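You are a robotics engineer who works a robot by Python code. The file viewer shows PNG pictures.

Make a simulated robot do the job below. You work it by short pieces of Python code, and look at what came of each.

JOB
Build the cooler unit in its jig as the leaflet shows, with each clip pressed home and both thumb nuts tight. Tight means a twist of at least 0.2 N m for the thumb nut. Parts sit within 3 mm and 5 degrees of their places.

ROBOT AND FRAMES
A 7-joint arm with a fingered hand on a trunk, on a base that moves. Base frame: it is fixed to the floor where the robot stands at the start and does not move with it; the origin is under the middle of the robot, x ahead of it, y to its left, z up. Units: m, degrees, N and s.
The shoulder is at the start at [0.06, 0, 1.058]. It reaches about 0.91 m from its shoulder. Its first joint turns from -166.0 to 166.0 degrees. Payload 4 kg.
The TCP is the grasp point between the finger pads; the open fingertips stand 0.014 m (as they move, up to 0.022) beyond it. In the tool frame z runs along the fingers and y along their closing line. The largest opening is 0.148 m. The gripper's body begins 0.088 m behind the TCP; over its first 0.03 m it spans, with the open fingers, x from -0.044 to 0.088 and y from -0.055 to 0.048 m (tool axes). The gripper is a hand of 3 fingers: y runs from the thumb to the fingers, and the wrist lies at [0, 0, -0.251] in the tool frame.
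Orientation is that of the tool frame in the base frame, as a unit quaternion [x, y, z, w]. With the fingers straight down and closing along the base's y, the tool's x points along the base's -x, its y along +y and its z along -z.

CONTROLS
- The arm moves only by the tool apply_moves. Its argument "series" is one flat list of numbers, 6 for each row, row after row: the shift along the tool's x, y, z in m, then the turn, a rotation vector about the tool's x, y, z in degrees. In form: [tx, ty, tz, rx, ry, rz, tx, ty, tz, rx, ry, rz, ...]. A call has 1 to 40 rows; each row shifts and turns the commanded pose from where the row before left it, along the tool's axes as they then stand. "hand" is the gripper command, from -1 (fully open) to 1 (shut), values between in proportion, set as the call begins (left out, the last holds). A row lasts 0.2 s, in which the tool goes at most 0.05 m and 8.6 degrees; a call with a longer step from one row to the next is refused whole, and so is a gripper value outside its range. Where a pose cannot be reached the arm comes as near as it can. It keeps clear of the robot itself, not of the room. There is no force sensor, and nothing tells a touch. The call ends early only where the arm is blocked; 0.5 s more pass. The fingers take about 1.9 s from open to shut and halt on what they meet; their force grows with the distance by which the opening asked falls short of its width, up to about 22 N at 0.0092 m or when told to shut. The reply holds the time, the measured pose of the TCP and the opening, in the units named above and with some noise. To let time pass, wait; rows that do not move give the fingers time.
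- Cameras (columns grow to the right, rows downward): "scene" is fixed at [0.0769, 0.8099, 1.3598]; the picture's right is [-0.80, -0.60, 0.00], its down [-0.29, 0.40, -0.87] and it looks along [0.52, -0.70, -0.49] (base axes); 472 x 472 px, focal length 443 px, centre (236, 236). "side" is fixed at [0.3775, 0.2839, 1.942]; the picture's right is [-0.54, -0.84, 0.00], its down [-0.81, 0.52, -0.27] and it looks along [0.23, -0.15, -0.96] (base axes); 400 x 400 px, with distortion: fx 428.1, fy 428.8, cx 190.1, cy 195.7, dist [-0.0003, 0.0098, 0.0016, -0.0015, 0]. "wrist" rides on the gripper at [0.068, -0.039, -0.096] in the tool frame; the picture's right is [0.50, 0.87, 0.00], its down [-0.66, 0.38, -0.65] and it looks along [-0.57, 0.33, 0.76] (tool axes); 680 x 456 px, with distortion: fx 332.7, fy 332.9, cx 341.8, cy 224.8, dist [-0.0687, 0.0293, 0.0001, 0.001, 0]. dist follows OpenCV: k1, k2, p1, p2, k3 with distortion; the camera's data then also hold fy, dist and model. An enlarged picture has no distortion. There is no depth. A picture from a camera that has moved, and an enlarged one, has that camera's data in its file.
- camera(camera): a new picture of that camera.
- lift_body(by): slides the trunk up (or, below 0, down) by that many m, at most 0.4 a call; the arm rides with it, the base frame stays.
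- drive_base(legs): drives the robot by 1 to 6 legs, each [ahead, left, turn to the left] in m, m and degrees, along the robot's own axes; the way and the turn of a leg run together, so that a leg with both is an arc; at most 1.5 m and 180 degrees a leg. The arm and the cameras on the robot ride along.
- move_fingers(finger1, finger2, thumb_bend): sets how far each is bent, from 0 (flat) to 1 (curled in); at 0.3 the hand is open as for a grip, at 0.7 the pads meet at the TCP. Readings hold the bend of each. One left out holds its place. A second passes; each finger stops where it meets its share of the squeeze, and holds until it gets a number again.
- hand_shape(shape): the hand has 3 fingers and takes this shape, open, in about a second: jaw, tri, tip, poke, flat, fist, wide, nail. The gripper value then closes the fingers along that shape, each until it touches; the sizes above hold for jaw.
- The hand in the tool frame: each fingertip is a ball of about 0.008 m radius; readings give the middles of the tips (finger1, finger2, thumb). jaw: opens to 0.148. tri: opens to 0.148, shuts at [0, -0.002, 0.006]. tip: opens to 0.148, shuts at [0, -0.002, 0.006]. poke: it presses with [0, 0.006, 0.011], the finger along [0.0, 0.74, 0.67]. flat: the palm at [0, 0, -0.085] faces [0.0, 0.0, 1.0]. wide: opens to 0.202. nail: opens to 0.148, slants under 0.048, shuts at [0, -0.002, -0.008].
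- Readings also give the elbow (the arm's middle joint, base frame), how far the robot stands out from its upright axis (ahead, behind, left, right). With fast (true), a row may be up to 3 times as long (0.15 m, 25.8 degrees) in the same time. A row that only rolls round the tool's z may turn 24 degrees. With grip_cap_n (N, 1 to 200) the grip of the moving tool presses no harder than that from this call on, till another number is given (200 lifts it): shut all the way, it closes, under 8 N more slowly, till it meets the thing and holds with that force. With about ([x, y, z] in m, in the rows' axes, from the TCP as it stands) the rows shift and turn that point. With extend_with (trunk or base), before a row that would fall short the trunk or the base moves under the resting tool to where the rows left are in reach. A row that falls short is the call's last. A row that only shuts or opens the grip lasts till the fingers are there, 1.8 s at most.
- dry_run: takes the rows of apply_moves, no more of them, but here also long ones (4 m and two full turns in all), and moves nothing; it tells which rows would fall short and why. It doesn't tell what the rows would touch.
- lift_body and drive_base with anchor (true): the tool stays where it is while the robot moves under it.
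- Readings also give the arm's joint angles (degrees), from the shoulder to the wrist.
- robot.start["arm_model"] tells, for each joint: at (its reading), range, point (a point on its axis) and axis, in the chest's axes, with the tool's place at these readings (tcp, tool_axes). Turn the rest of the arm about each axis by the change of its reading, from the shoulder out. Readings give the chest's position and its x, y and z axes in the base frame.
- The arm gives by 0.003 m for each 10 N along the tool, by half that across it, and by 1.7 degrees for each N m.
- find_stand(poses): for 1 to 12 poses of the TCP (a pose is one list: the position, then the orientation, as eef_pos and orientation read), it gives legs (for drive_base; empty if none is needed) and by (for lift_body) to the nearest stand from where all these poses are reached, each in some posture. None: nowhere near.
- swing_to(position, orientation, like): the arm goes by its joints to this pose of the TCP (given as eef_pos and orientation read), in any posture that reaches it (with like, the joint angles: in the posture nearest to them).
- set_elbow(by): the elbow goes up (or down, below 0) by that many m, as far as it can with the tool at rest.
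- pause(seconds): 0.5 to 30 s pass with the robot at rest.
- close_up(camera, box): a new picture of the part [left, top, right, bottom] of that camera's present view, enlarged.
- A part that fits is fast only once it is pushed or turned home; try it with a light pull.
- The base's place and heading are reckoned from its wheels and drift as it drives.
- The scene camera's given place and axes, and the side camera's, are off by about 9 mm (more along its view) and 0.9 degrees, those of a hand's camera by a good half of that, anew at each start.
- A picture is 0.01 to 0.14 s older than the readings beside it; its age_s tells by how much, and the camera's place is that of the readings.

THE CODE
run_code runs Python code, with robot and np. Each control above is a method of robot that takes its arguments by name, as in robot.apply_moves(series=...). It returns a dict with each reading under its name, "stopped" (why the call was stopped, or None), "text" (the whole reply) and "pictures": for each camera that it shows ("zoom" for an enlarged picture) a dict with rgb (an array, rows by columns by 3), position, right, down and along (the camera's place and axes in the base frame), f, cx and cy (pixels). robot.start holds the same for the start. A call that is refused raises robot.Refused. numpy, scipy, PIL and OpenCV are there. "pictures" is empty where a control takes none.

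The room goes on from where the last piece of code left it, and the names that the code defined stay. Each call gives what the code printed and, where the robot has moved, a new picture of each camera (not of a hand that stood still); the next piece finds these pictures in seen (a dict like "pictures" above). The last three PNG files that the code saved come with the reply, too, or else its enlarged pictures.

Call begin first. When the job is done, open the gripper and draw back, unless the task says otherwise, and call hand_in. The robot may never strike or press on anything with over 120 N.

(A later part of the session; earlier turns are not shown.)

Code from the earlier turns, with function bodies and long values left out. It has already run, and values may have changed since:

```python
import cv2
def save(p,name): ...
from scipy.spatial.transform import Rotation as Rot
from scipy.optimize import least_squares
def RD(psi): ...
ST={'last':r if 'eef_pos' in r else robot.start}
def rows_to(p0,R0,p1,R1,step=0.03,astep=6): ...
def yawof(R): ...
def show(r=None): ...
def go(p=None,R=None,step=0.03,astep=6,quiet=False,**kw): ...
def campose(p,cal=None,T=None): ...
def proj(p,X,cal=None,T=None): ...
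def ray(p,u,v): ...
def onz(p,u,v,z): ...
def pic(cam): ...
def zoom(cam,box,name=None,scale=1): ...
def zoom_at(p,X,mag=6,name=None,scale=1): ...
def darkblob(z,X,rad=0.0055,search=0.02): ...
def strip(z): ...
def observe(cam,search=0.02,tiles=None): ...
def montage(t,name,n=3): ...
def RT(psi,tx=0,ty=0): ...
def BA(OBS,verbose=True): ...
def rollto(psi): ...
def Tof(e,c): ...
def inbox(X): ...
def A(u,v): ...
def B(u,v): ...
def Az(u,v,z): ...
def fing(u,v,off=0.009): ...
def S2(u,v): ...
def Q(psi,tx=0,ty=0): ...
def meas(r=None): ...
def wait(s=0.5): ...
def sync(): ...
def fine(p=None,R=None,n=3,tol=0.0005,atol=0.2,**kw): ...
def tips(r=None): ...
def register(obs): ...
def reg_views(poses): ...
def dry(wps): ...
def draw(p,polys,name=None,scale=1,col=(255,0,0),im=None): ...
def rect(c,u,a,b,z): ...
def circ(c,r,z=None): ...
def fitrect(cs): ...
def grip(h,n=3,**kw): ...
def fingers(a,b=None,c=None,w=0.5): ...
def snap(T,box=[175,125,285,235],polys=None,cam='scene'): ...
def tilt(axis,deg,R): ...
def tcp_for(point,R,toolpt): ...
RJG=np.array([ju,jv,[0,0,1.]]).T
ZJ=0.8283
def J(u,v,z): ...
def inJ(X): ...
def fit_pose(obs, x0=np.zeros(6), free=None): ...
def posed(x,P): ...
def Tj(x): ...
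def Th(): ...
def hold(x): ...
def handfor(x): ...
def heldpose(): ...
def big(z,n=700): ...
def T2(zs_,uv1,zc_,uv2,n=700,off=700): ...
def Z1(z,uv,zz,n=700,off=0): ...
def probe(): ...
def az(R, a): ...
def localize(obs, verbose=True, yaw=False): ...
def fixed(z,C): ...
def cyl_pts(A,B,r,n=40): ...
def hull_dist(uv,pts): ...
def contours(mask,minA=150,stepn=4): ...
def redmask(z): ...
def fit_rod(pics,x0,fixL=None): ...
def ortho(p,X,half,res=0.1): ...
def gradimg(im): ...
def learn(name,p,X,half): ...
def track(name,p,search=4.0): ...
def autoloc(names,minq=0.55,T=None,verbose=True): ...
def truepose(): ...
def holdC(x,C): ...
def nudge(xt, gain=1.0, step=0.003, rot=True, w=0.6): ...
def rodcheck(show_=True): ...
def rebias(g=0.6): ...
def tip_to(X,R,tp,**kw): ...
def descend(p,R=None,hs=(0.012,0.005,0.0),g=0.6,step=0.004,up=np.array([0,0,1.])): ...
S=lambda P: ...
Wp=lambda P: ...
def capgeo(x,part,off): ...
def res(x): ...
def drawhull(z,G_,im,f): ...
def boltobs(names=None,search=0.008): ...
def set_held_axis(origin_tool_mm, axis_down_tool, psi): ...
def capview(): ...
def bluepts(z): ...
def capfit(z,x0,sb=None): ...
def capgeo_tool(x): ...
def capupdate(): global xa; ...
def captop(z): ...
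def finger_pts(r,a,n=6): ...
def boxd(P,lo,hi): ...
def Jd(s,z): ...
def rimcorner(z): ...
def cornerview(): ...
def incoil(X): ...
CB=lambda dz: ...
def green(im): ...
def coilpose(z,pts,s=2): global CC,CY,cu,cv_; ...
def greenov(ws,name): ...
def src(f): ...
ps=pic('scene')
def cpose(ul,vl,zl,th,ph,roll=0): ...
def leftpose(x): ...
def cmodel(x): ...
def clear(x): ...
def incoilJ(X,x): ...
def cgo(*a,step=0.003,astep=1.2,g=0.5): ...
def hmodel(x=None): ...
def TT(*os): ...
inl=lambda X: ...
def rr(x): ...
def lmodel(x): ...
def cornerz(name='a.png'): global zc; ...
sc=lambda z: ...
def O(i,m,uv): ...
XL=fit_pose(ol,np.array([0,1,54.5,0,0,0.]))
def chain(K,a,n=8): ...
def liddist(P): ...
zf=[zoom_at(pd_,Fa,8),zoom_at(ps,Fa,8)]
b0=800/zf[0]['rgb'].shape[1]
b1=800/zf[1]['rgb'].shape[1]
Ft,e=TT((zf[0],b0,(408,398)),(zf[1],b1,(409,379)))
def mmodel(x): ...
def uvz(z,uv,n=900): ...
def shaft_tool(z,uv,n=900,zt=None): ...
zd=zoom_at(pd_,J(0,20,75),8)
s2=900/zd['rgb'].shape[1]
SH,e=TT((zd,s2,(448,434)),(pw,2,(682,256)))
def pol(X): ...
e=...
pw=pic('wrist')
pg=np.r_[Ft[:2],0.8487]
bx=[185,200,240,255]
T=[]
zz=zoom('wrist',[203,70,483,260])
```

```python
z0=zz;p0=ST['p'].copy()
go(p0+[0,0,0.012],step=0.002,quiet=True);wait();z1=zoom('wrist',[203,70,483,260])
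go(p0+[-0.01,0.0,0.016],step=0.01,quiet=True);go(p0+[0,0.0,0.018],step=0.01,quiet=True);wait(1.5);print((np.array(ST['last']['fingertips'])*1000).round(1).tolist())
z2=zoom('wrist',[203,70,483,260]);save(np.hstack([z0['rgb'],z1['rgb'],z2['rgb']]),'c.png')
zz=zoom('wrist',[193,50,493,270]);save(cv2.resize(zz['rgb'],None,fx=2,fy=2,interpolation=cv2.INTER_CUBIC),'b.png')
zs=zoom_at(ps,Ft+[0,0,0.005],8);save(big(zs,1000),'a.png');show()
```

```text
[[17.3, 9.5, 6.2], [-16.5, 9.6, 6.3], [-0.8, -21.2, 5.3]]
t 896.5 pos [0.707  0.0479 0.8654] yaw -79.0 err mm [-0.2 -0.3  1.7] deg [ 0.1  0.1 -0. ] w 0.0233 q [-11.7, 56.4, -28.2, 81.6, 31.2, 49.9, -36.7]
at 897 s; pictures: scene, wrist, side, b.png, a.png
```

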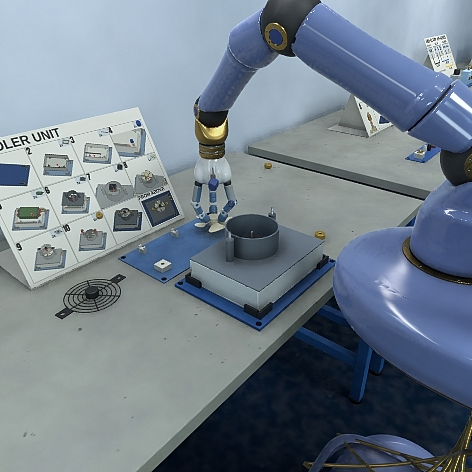

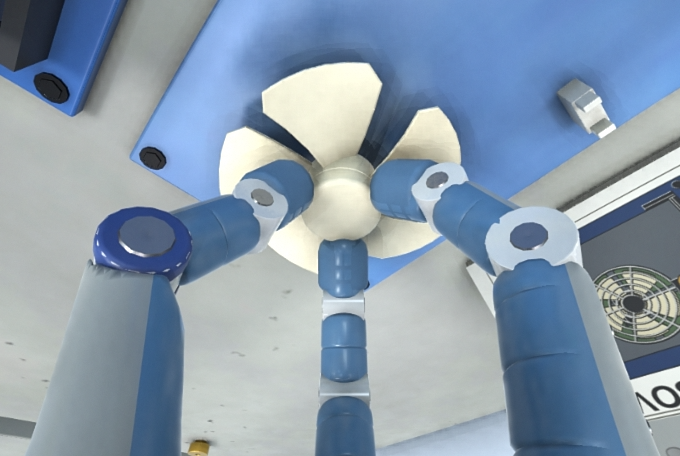

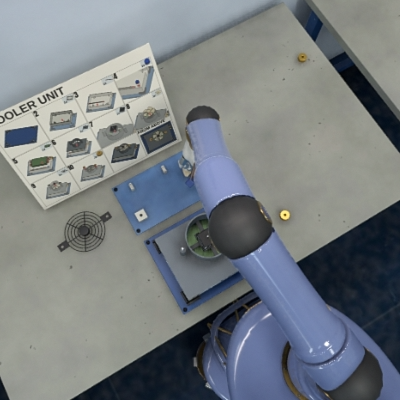

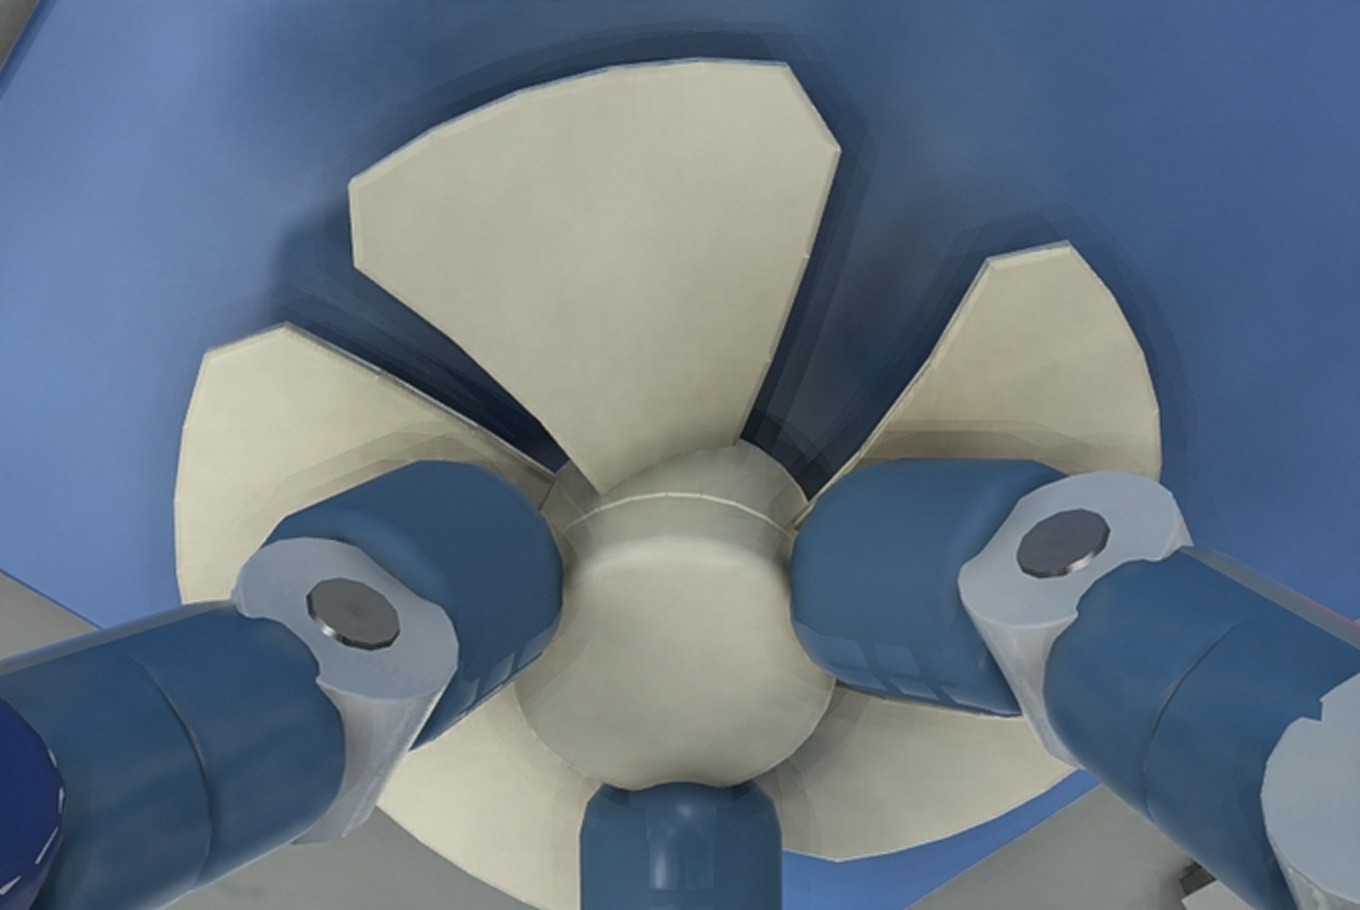

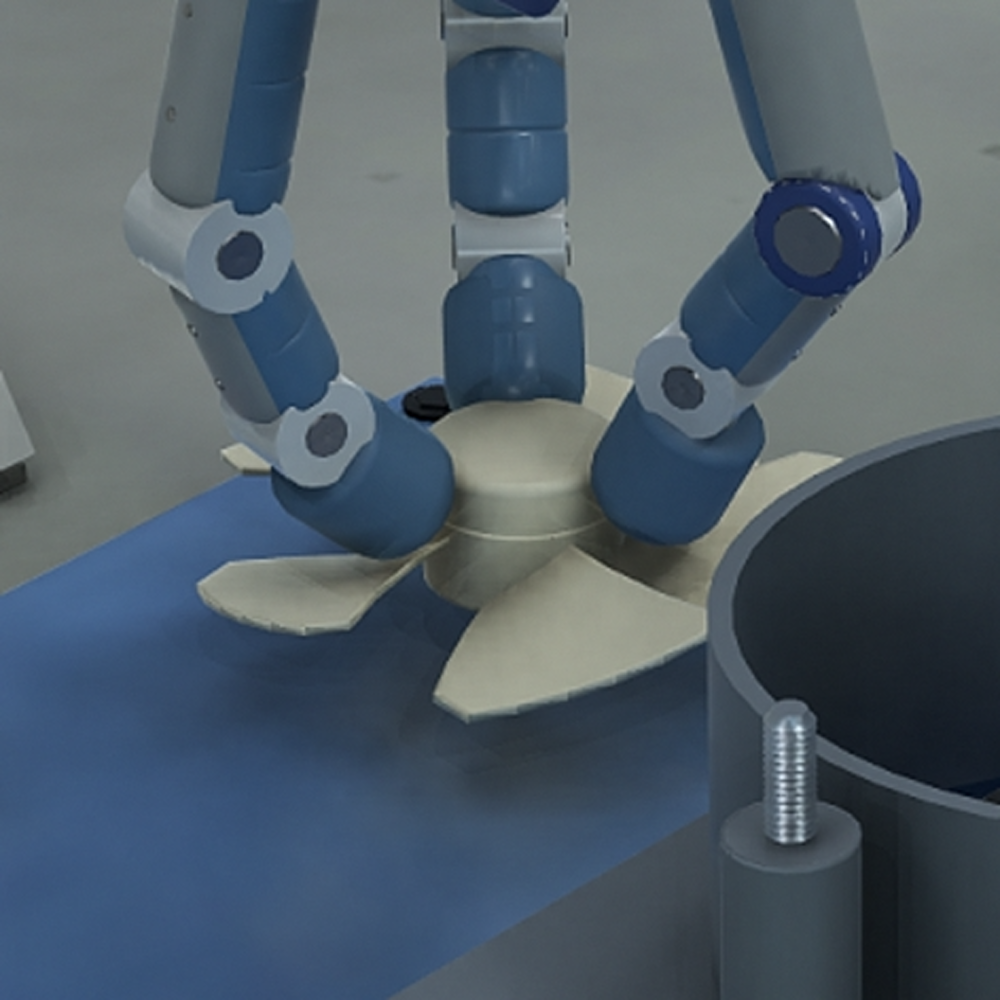

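```python
sideP={0:[(250,620),(262,657),(462,678),(477,645)],1:[(543,630),(594,631),(686,448),(660,423)],2:[(647,373),(662,331),(525,178),(492,194)],3:[(419,199),(385,173),(203,235),(210,269)],4:[(174,348),(135,373),(161,542),(198,546)]}
sceneP=[(0,0,(326,578)),(0,1,(347,595)),(0,2,(545,532)),(0,3,(545,513)),(4,0,(177,466)),(4,1,(149,485)),(4,3,(260,518))]
def bp(y,k,j): r,a,z=y[3*j:3*j+3];a=np.radians(a+72*k);return np.array([r*np.cos(a),r*np.sin(a),z])
def rf(x):
    c=np.r_[x[:2],0.8243];y=x[2:];o=[]
    for k,v in sideP.items():
        for j,uv in enumerate(v): o+=list(proj(zf[0],c+bp(y,k,j)/1000)*b0-uv)
    for k,j,uv in sceneP: o+=list(proj(zf[1],c+bp(y,k,j)/1000)*b1-uv)
    return o
s=least_squares(rf,np.r_[Ft[:2],43,108.6,2.4,48,113,3,48,158.8,11,43,163,11],x_scale=[1e-3,1e-3]+[1]*12);print(s.x.round(4),np.abs(s.fun).max());FB=s.x[2:]
c1=1000/zs['rgb'].shape[1]
obs=[(zz,2,bp(FB,k,j),uv) for k,j,uv in [(0,3,(355,265)),(0,2,(350,184)),(0,1,(786,64)),(0,0,(840,150)),(4,3,(988,261)),(4,2,(1068,244)),(1,0,(287,325)),(1,1,(206,353)),(3,1,(838,859))]]
obs+=[(zs,c1,bp(FB,k,j),uv) for k,j,uv in [(0,0,(433,695)),(0,1,(468,718)),(4,0,(230,562)),(4,1,(197,585)),(4,2,(305,629)),(4,3,(352,625))]]
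xf=fit_pose(obs,np.r_[inJ(meas()[0])[:2],12,0,0,92])
xf2=fit_pose(obs[:9],xf)
for x in (xf,xf2):
    Tt=np.linalg.inv(np.block([[zz_R:=campose(zz)[1],campose(zz)[0][:,None]],[np.zeros((1,3)),np.ones((1,1))]]))
    hold(x);print('origin in tool',(ST['held'][:3,3]*1000).round(2),'axis',ST['held'][:3,2].round(4))
print(meas()[0],campose(zz)[0],(meas()[1].T@(campose(zz)[0]-meas()[0])*1000).round(2));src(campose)
```

```text
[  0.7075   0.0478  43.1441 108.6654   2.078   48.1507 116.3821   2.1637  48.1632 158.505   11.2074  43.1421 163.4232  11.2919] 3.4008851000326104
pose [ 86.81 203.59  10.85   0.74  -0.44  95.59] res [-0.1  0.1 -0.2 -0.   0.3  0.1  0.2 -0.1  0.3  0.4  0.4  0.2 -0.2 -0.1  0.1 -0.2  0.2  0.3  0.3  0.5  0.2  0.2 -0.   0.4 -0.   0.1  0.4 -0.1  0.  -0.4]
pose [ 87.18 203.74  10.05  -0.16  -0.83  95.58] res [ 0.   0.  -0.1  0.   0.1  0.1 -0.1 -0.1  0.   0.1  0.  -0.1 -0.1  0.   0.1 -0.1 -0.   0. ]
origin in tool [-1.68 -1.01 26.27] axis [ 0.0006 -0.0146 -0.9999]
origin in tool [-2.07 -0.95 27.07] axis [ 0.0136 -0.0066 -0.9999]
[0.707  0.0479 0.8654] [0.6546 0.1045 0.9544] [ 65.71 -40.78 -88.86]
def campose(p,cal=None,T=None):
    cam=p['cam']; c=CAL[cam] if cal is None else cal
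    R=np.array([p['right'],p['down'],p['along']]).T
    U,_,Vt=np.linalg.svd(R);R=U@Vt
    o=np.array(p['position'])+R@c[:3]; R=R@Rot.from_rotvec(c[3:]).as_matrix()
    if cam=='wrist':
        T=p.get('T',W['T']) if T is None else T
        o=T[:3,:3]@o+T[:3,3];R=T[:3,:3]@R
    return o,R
at 897 s; pictures: none, as the robot has not moved
```

```python
def Tc(z):
    o,R=campose(z);T=np.eye(4);T[:3,:3]=R;T[:3,3]=o;return T
def toJ(T): return np.r_[inJ(T[:3,3]),np.degrees(Rot.from_matrix(RJG.T@T[:3,:3]).as_rotvec()).round(2)]
TCF=np.linalg.inv(Tc(zz))@Tj(xf2);zfan0=zz
hold((xf+xf2)/2)
XT=np.array([-1.0,20.5,76.5,0,0,95.6]);pt,Rt=handfor(XT);print(pt,yawof(Rt))
go([ST['p'][0],ST['p'][1],0.985],step=0.012,quiet=True)
go([pt[0],pt[1],0.985],Rt,step=0.015,astep=2);wait()
pw0=pic('wrist');draw(pw0,lmodel(XL+[-0.6,0,0,0,0,0])+[J(-1,20.5,89.3)],'a.png',scale=2)
descend(pt,Rt,hs=(0.04,0.030),g=0.7,step=0.005)
zz=zoom('wrist',[140,10,590,312]);save(cv2.resize(zz['rgb'],None,fx=2,fy=2,interpolation=cv2.INTER_CUBIC),'b.png');print(toJ(Tc(zz)@TCF),heldpose())
```

```text
[0.5277 0.1429 0.9315] -79.02162092456774
t 902.4 pos [0.5267 0.1435 0.9856] yaw -79.1 err mm [-1.   0.6  0.6] deg [ 0.2 -0.2 -0.1] w 0.0231 q [-39.2, 20.1, -37.9, 122.5, 18.6, 43.4, -21.3]
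t 905.5 pos [0.5293 0.1414 0.9613] yaw -79.0 err mm [ 1.6 -1.5 -0.1] deg [-0.1  0.3  0.1] w 0.0232 q [-38.7, 24.1, -38.0, 123.0, 23.0, 40.9, -25.3]
[ -1.3   22.9  106.6   -0.94  -0.12  95.58] [  0.5   22.   106.4   -0.3    0.22  95.66]
at 906 s; pictures: scene, wrist, side, a.png, b.png
```

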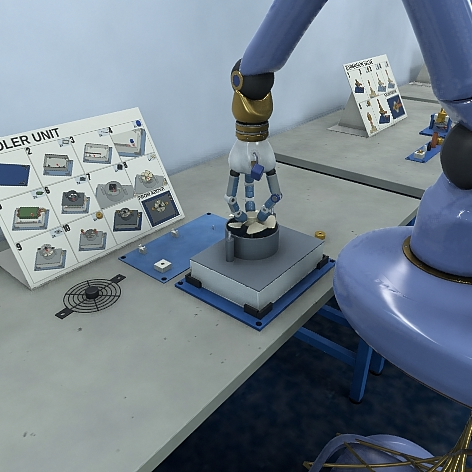

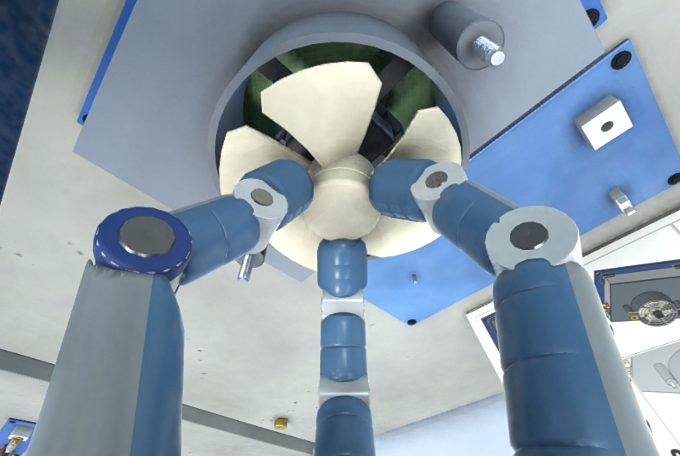

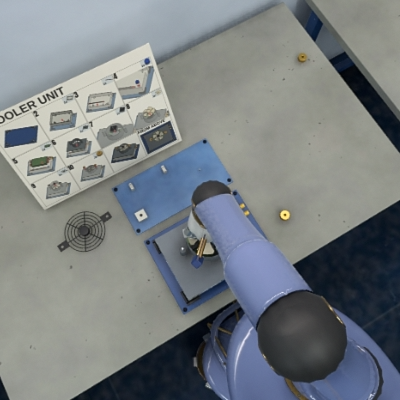

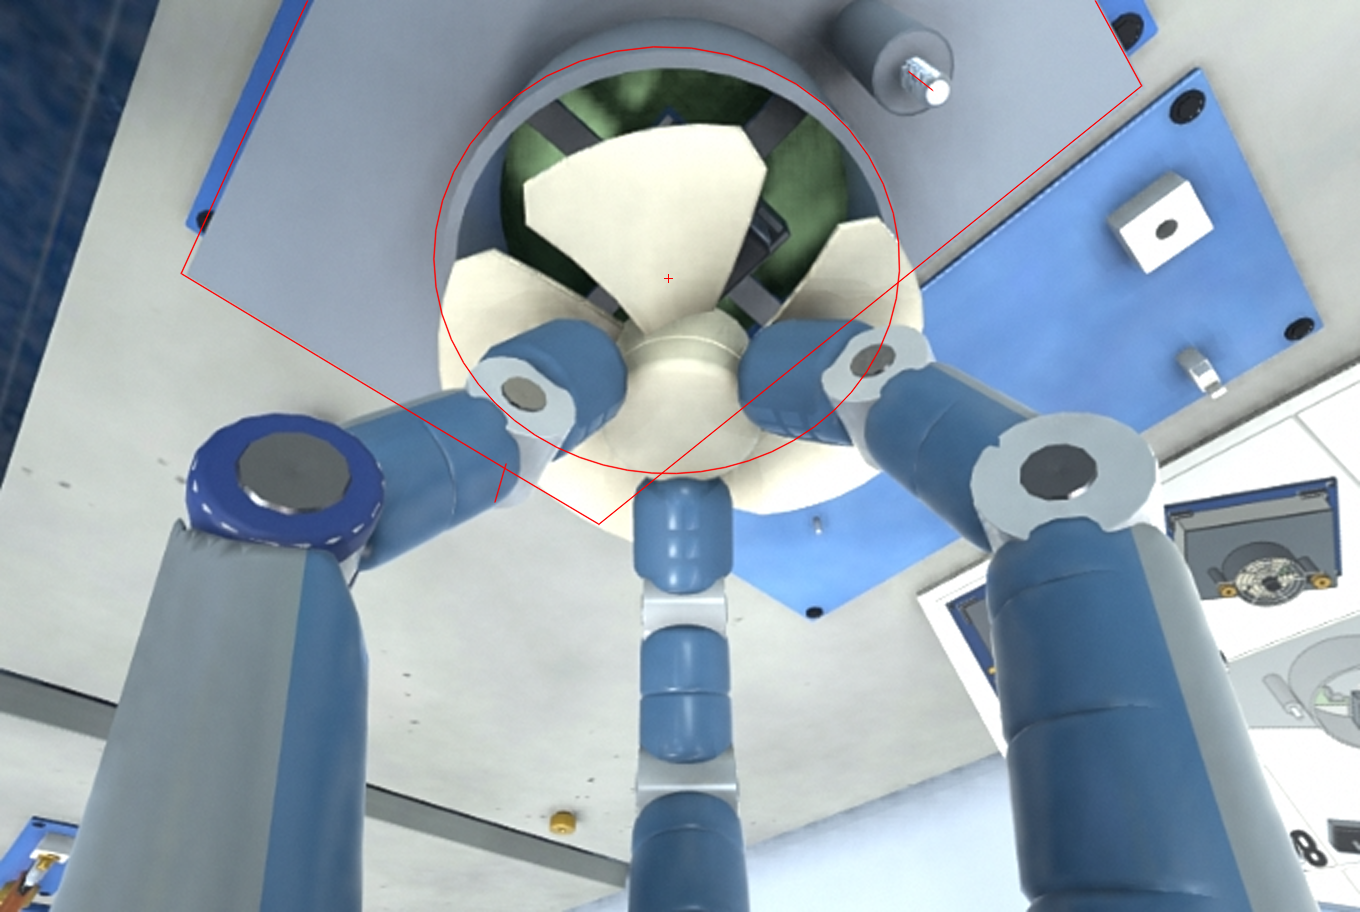

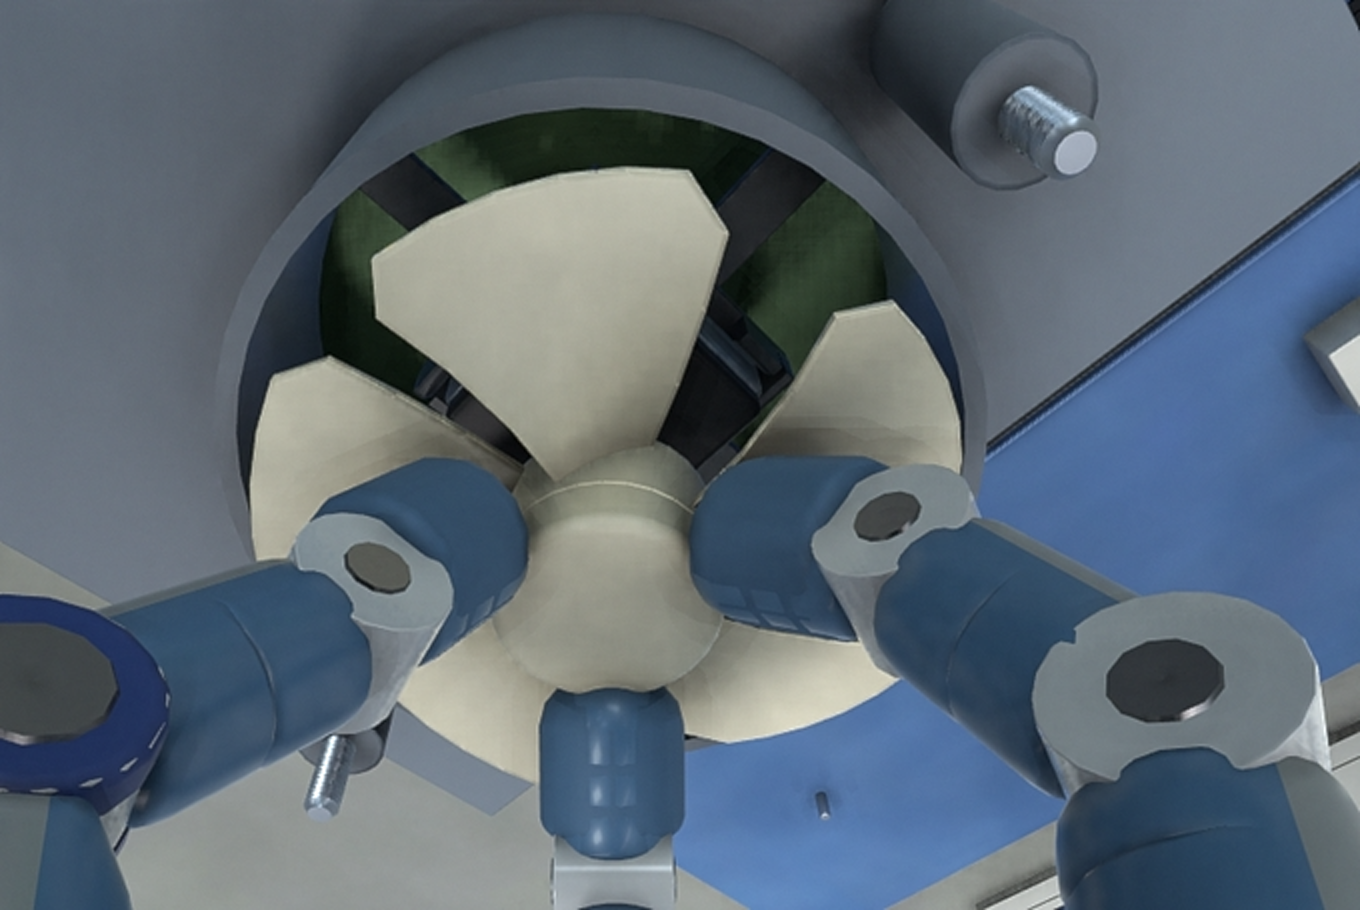

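```python
def fitlid(z,s,pts,rim=(),x0=None):
    x0=XL.copy() if x0 is None else x0
    def full(y): return np.r_[y[:3],0,0,y[3]]
    def res(y):
        x=full(y);o=[];oc,Rc=campose(z)
        for m,uv in pts:
            X=posed(x,[m])[0];o+=list((proj(z,X)-np.array(uv)/s)/z['f']*((X-oc)@Rc[:,2])*1000)
        C=posed(x,[(0,20,47.6)])[0]
        for r_,uv in rim: o.append(np.hypot(*(onz(z,uv[0]/s,uv[1]/s,C[2])-C)[:2])*1000-r_)
        return o
    q=least_squares(res,np.r_[x0[:3],x0[5]]);print('lid',q.x.round(2),np.round(q.fun,1));return full(q.x)
xl1=fitlid(zz,2,[((-70,20,63.3),(1075,153)),((-70,20,47.5),(1024,112)),((70,20,63.3),(320,813)),((115,84.6,0),(493,814))],[(55.2,(217,420)),(55.2,(600,76)),(55.2,(987,420)),(52,(600,107)),(52,(237,420)),(52,(966,420))])
xf3=fit_pose([(zz,2,bp(FB,k,j),uv) for k,j,uv in [(0,3,(377,319)),(0,2,(372,261)),(0,1,(690,171)),(0,0,(728,234)),(4,3,(835,315)),(4,2,(891,301)),(1,0,(330,356)),(1,1,(272,378)),(3,1,(728,743))]],toJ(Tc(zz)@TCF))
print('duct centre',inJ(posed(xl1,[(0,20,0)])[0]),'fan',toJ(Tc(zz)@TCF))
```

```text
lid [-0.99  1.99 54.25  0.09] [-0.1 -0.2 -0.1  0.3  0.4 -0.  -0.2 -0.  -0.4 -0.1 -0.4  0.   0.1  0. ]
pose [ -1.55  22.71 106.53   0.17   0.61  95.81] res [ 0.  -0.2  0.  -0.2 -0.1  0.1 -0.1 -0.2 -0.1  0.1  0.2  0.1 -0.1  0.4  0.1 -0.   0.  -0.1]
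duct centre [-1.  22.  54.3] fan [ -1.3   22.9  106.6   -0.94  -0.12  95.58]
at 906 s; pictures: none, as the robot has not moved
```

```python
go(ST['p']+RJG@np.array([0.0001,-0.0008,-0.0135]),step=0.003,quiet=True);wait(0.8);print(heldpose())
zz=zoom('wrist',[140,10,590,312]);save(cv2.resize(zz['rgb'],None,fx=2,fy=2,interpolation=cv2.INTER_CUBIC),'b.png')
```

```text
[ 1.1  19.9  92.8  -0.3   0.22 95.66]
at 908 s; pictures: scene, wrist, side, b.png
```

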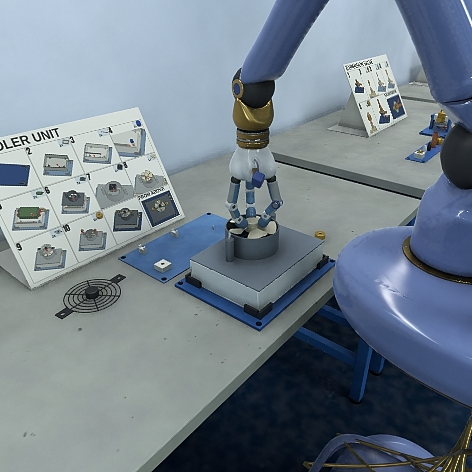

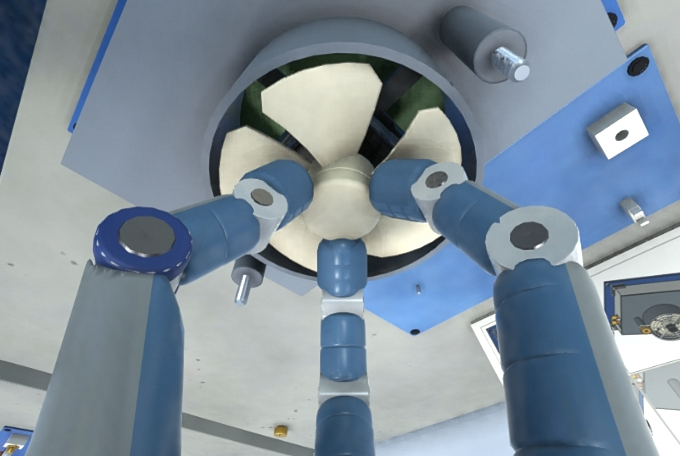

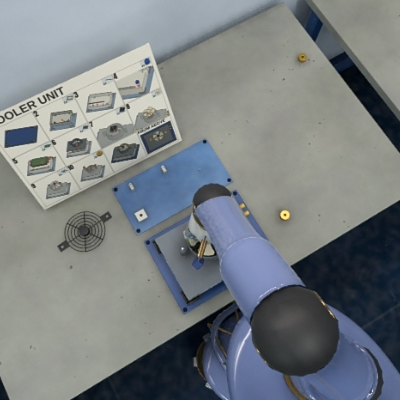

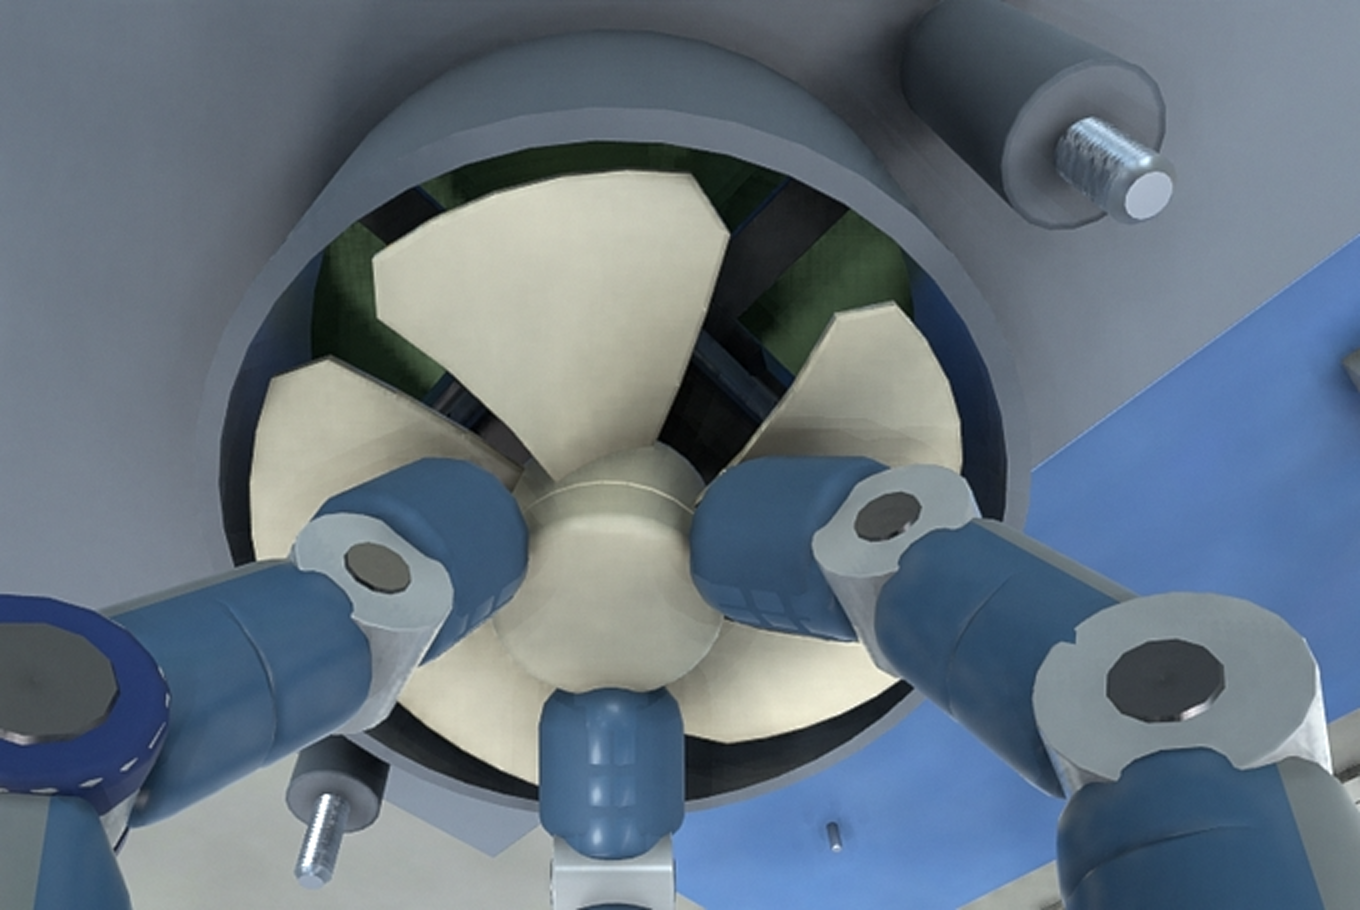

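```python
xl1=fitlid(zz,2,[((-70,20,63.3),(1149,195)),((-70,20,47.5),(1083,143)),((70,20,63.3),(311,879)),((70,20,47.5),(333,802)),((115,84.6,0),(493,857))],[(52,(219,470)),(55.2,(610,106)),(55.2,(1031,475)),(52,(610,140)),(52,(1007,475)),(52,(500,791)),(52,(740,794))])
print('duct centre',inJ(posed(xl1,[(0,20,0)])[0]),'fan',toJ(Tc(zz)@TCF))
```

```text
lid [-1.61  0.72 54.84 -0.06] [-0.1 -0.1 -0.   0.5  0.2  0.3  0.1  0.4 -0.1 -0.3 -0.  -0.2 -0.4 -0.1 -0.2 -0.6  1. ]
duct centre [-1.6 20.7 54.8] fan [-0.8  20.4  93.4  -0.84 -0.11 95.53]
at 908 s; pictures: none, as the robot has not moved
```

```python
T=[];zb=[140,10,590,312]
p0=ST['p']+RJG@np.array([-0.0008,0.0003,0])
for dz in (-0.002,-0.006,-0.010):
    r=go(p0+[0,0,dz],step=0.0015,quiet=True);wait();print(dz,heldpose(),round((meas()[0][2]-ST['p'][2])*1000,1),(np.array(ST['last']['fingertips'])*1000).round(1).tolist());T+=[zoom('wrist',zb)['rgb']]
montage([zz['rgb']]+T,'b.png',2)
```

```text
-0.002 [ 0.2  20.5  89.7  -0.3   0.22 95.66] -1.3 [[16.9, 9.7, 6.1], [-16.8, 9.9, 6.2], [-0.8, -21.2, 5.3]]
-0.006 [-1.6  20.2  86.6  -0.3   0.22 95.66] -0.4 [[16.5, 10.5, 5.5], [-16.8, 9.9, 6.2], [-0.8, -21.2, 5.3]]
-0.01 [-0.5  20.3  82.6  -0.3   0.22 95.66] -0.4 [[16.5, 10.5, 5.5], [-16.8, 9.9, 6.2], [-0.8, -21.2, 5.3]]
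at 912 s; pictures: scene, wrist, side, b.png
```

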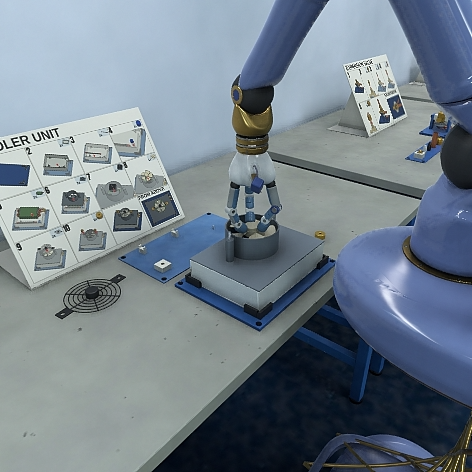

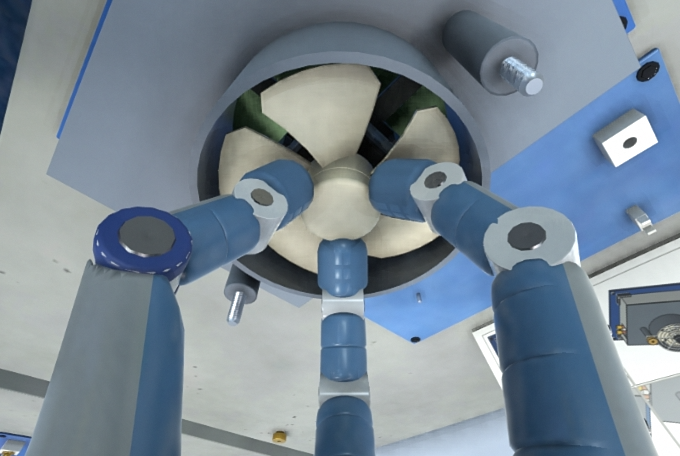

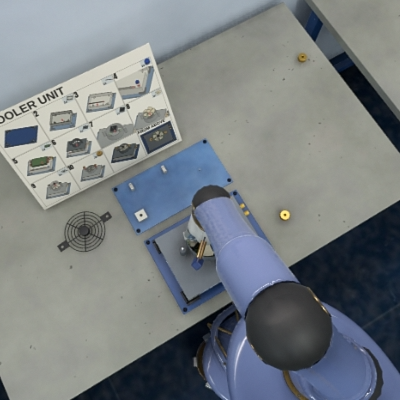

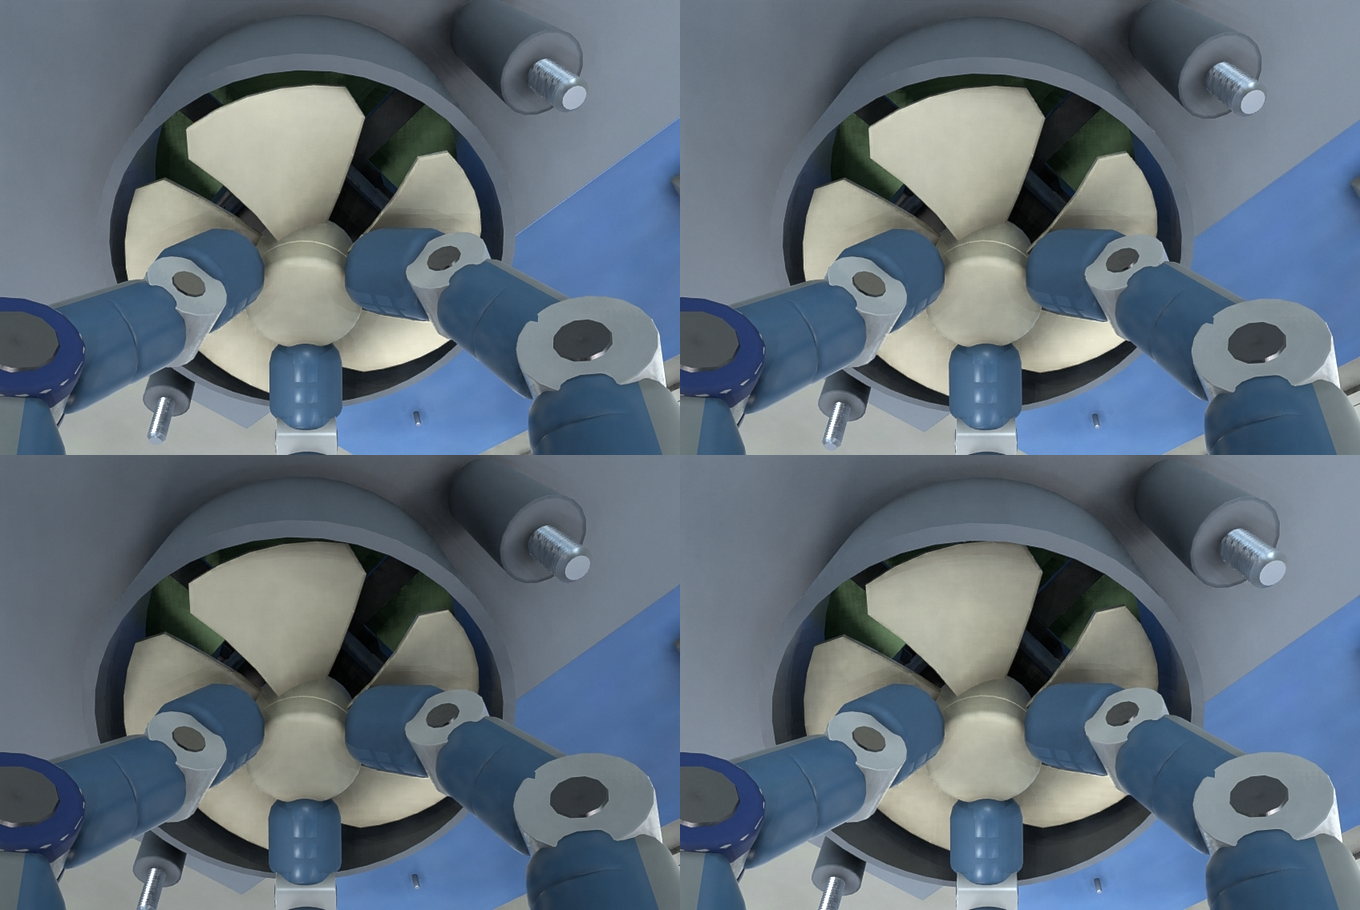

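```python
T=[]
for dz in (-0.013,-0.016,-0.019,-0.022):
    r=go(p0+[0,0,dz],step=0.0015,quiet=True);wait();lag=(meas()[0][2]-ST['p'][2])*1000;print(dz,heldpose(),round(lag,1),(np.array(ST['last']['fingertips'])*1000).round(1).tolist());T+=[zoom('wrist',zb)['rgb']]
    if lag>5.5: break
montage(T,'b.png',2)
```

```text
-0.013 [-0.5  20.8  78.9  -0.29  0.09 95.66] -1.1 [[16.5, 10.5, 5.5], [-17.3, 8.2, 6.0], [-0.8, -21.2, 5.3]]
-0.016 [-0.5  21.2  78.   -0.29  0.09 95.66] 1.0 [[16.5, 10.5, 5.5], [-17.3, 8.2, 6.0], [-0.8, -21.2, 5.3]]
-0.019 [-0.4  20.6  75.5  -0.28 -0.04 95.66] 1.5 [[16.2, 10.6, 6.4], [-17.3, 8.2, 6.0], [-0.8, -21.2, 5.3]]
-0.022 [-0.6  21.7  75.2  -0.14 -0.16 95.5 ] 4.2 [[16.2, 10.6, 6.4], [-17.3, 7.9, 4.8], [-0.8, -21.2, 5.3]]
at 917 s; pictures: scene, wrist, side, b.png
```

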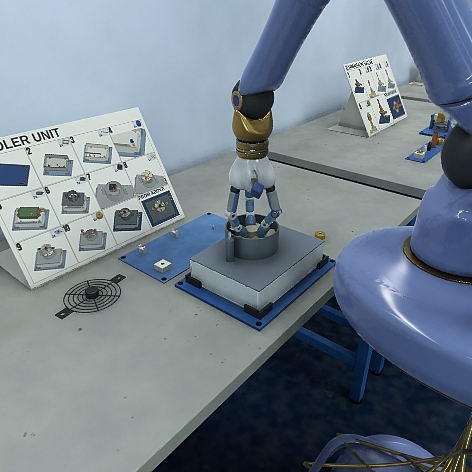

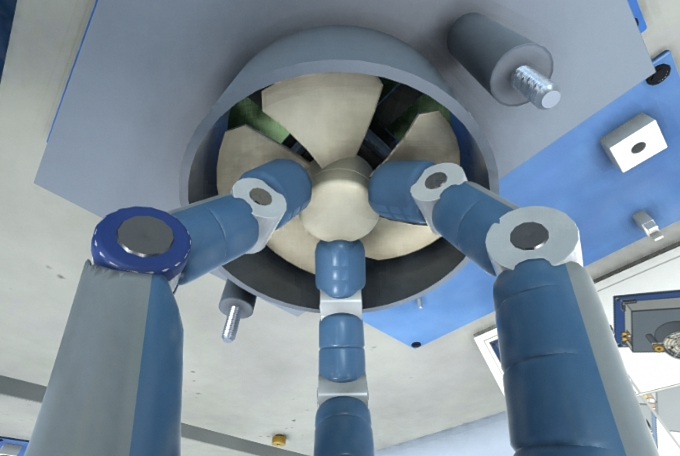

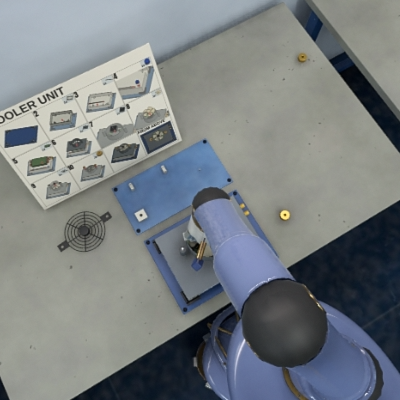

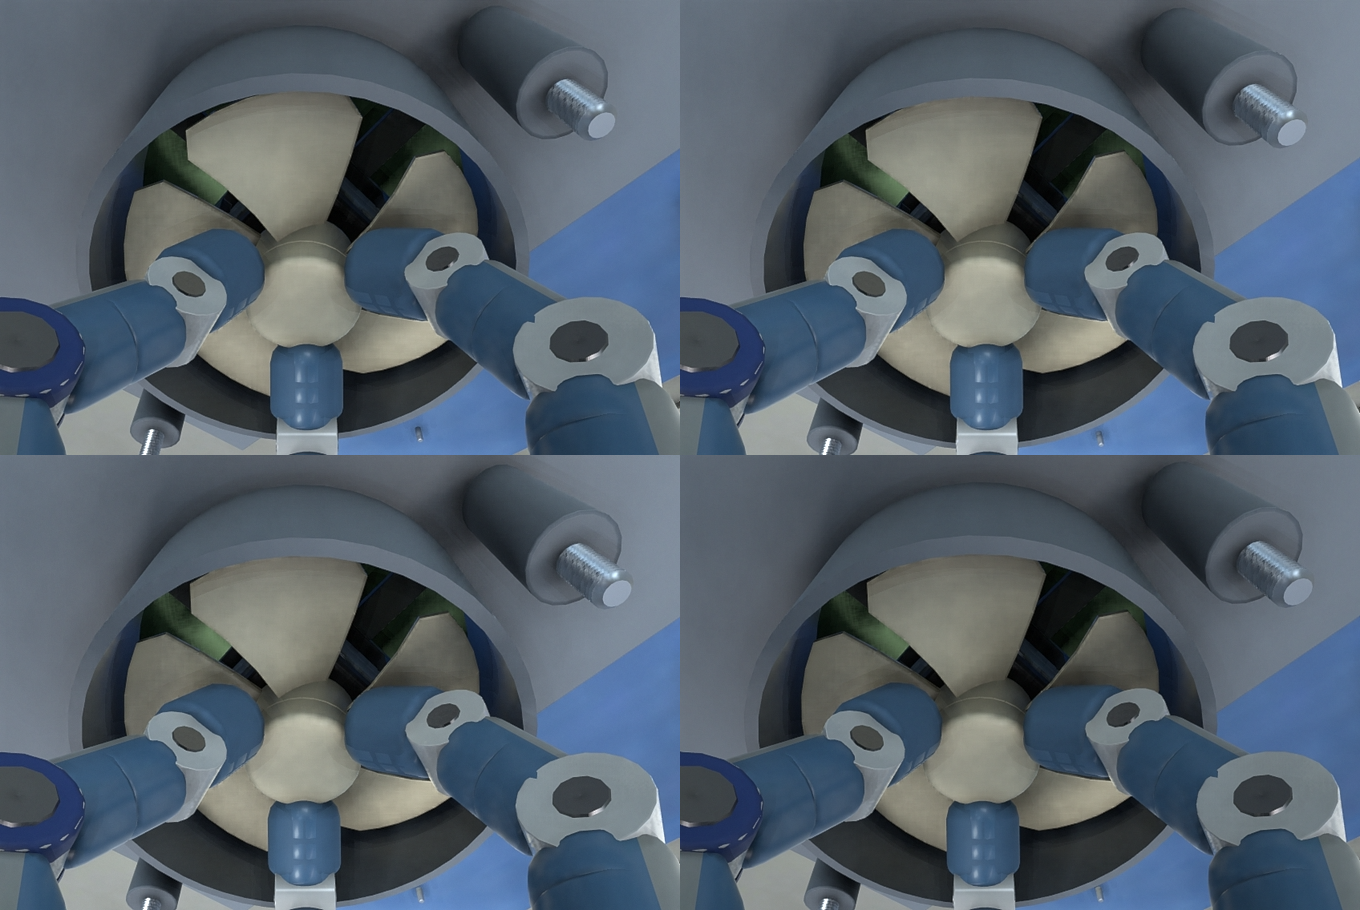

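```python
T=[]
r=go(p0+[0,0,-0.0255],step=0.0015,quiet=True);wait();print(heldpose(),(meas()[0][2]-ST['p'][2])*1000);T+=[zoom('wrist',zb)['rgb']]
for dz in (-0.017,-0.0135):
    r=go(p0+[0,0,dz],step=0.002,quiet=True);wait();lag=(meas()[0][2]-ST['p'][2])*1000;print(dz,heldpose(),round(lag,1),(np.array(ST['last']['fingertips'])*1000).round(1).tolist());T+=[zoom('wrist',zb)['rgb']]
montage(T,'b.png',2);cornerz('a.png')
```

```text
[-0.7  22.2  74.9  -0.01 -0.14 95.5 ] 7.352510395017942
-0.017 [-0.9  20.   75.7  -0.28 -0.04 95.43] -0.3 [[15.8, 9.7, 5.4], [-17.4, 8.5, 6.8], [-0.8, -21.2, 5.3]]
-0.0135 [-0.6  20.3  77.   -0.28 -0.04 95.43] -2.5 [[15.8, 9.7, 5.4], [-17.4, 8.5, 6.8], [-0.8, -21.2, 5.3]]
at 921 s; pictures: scene, wrist, side, b.png, a.png
```

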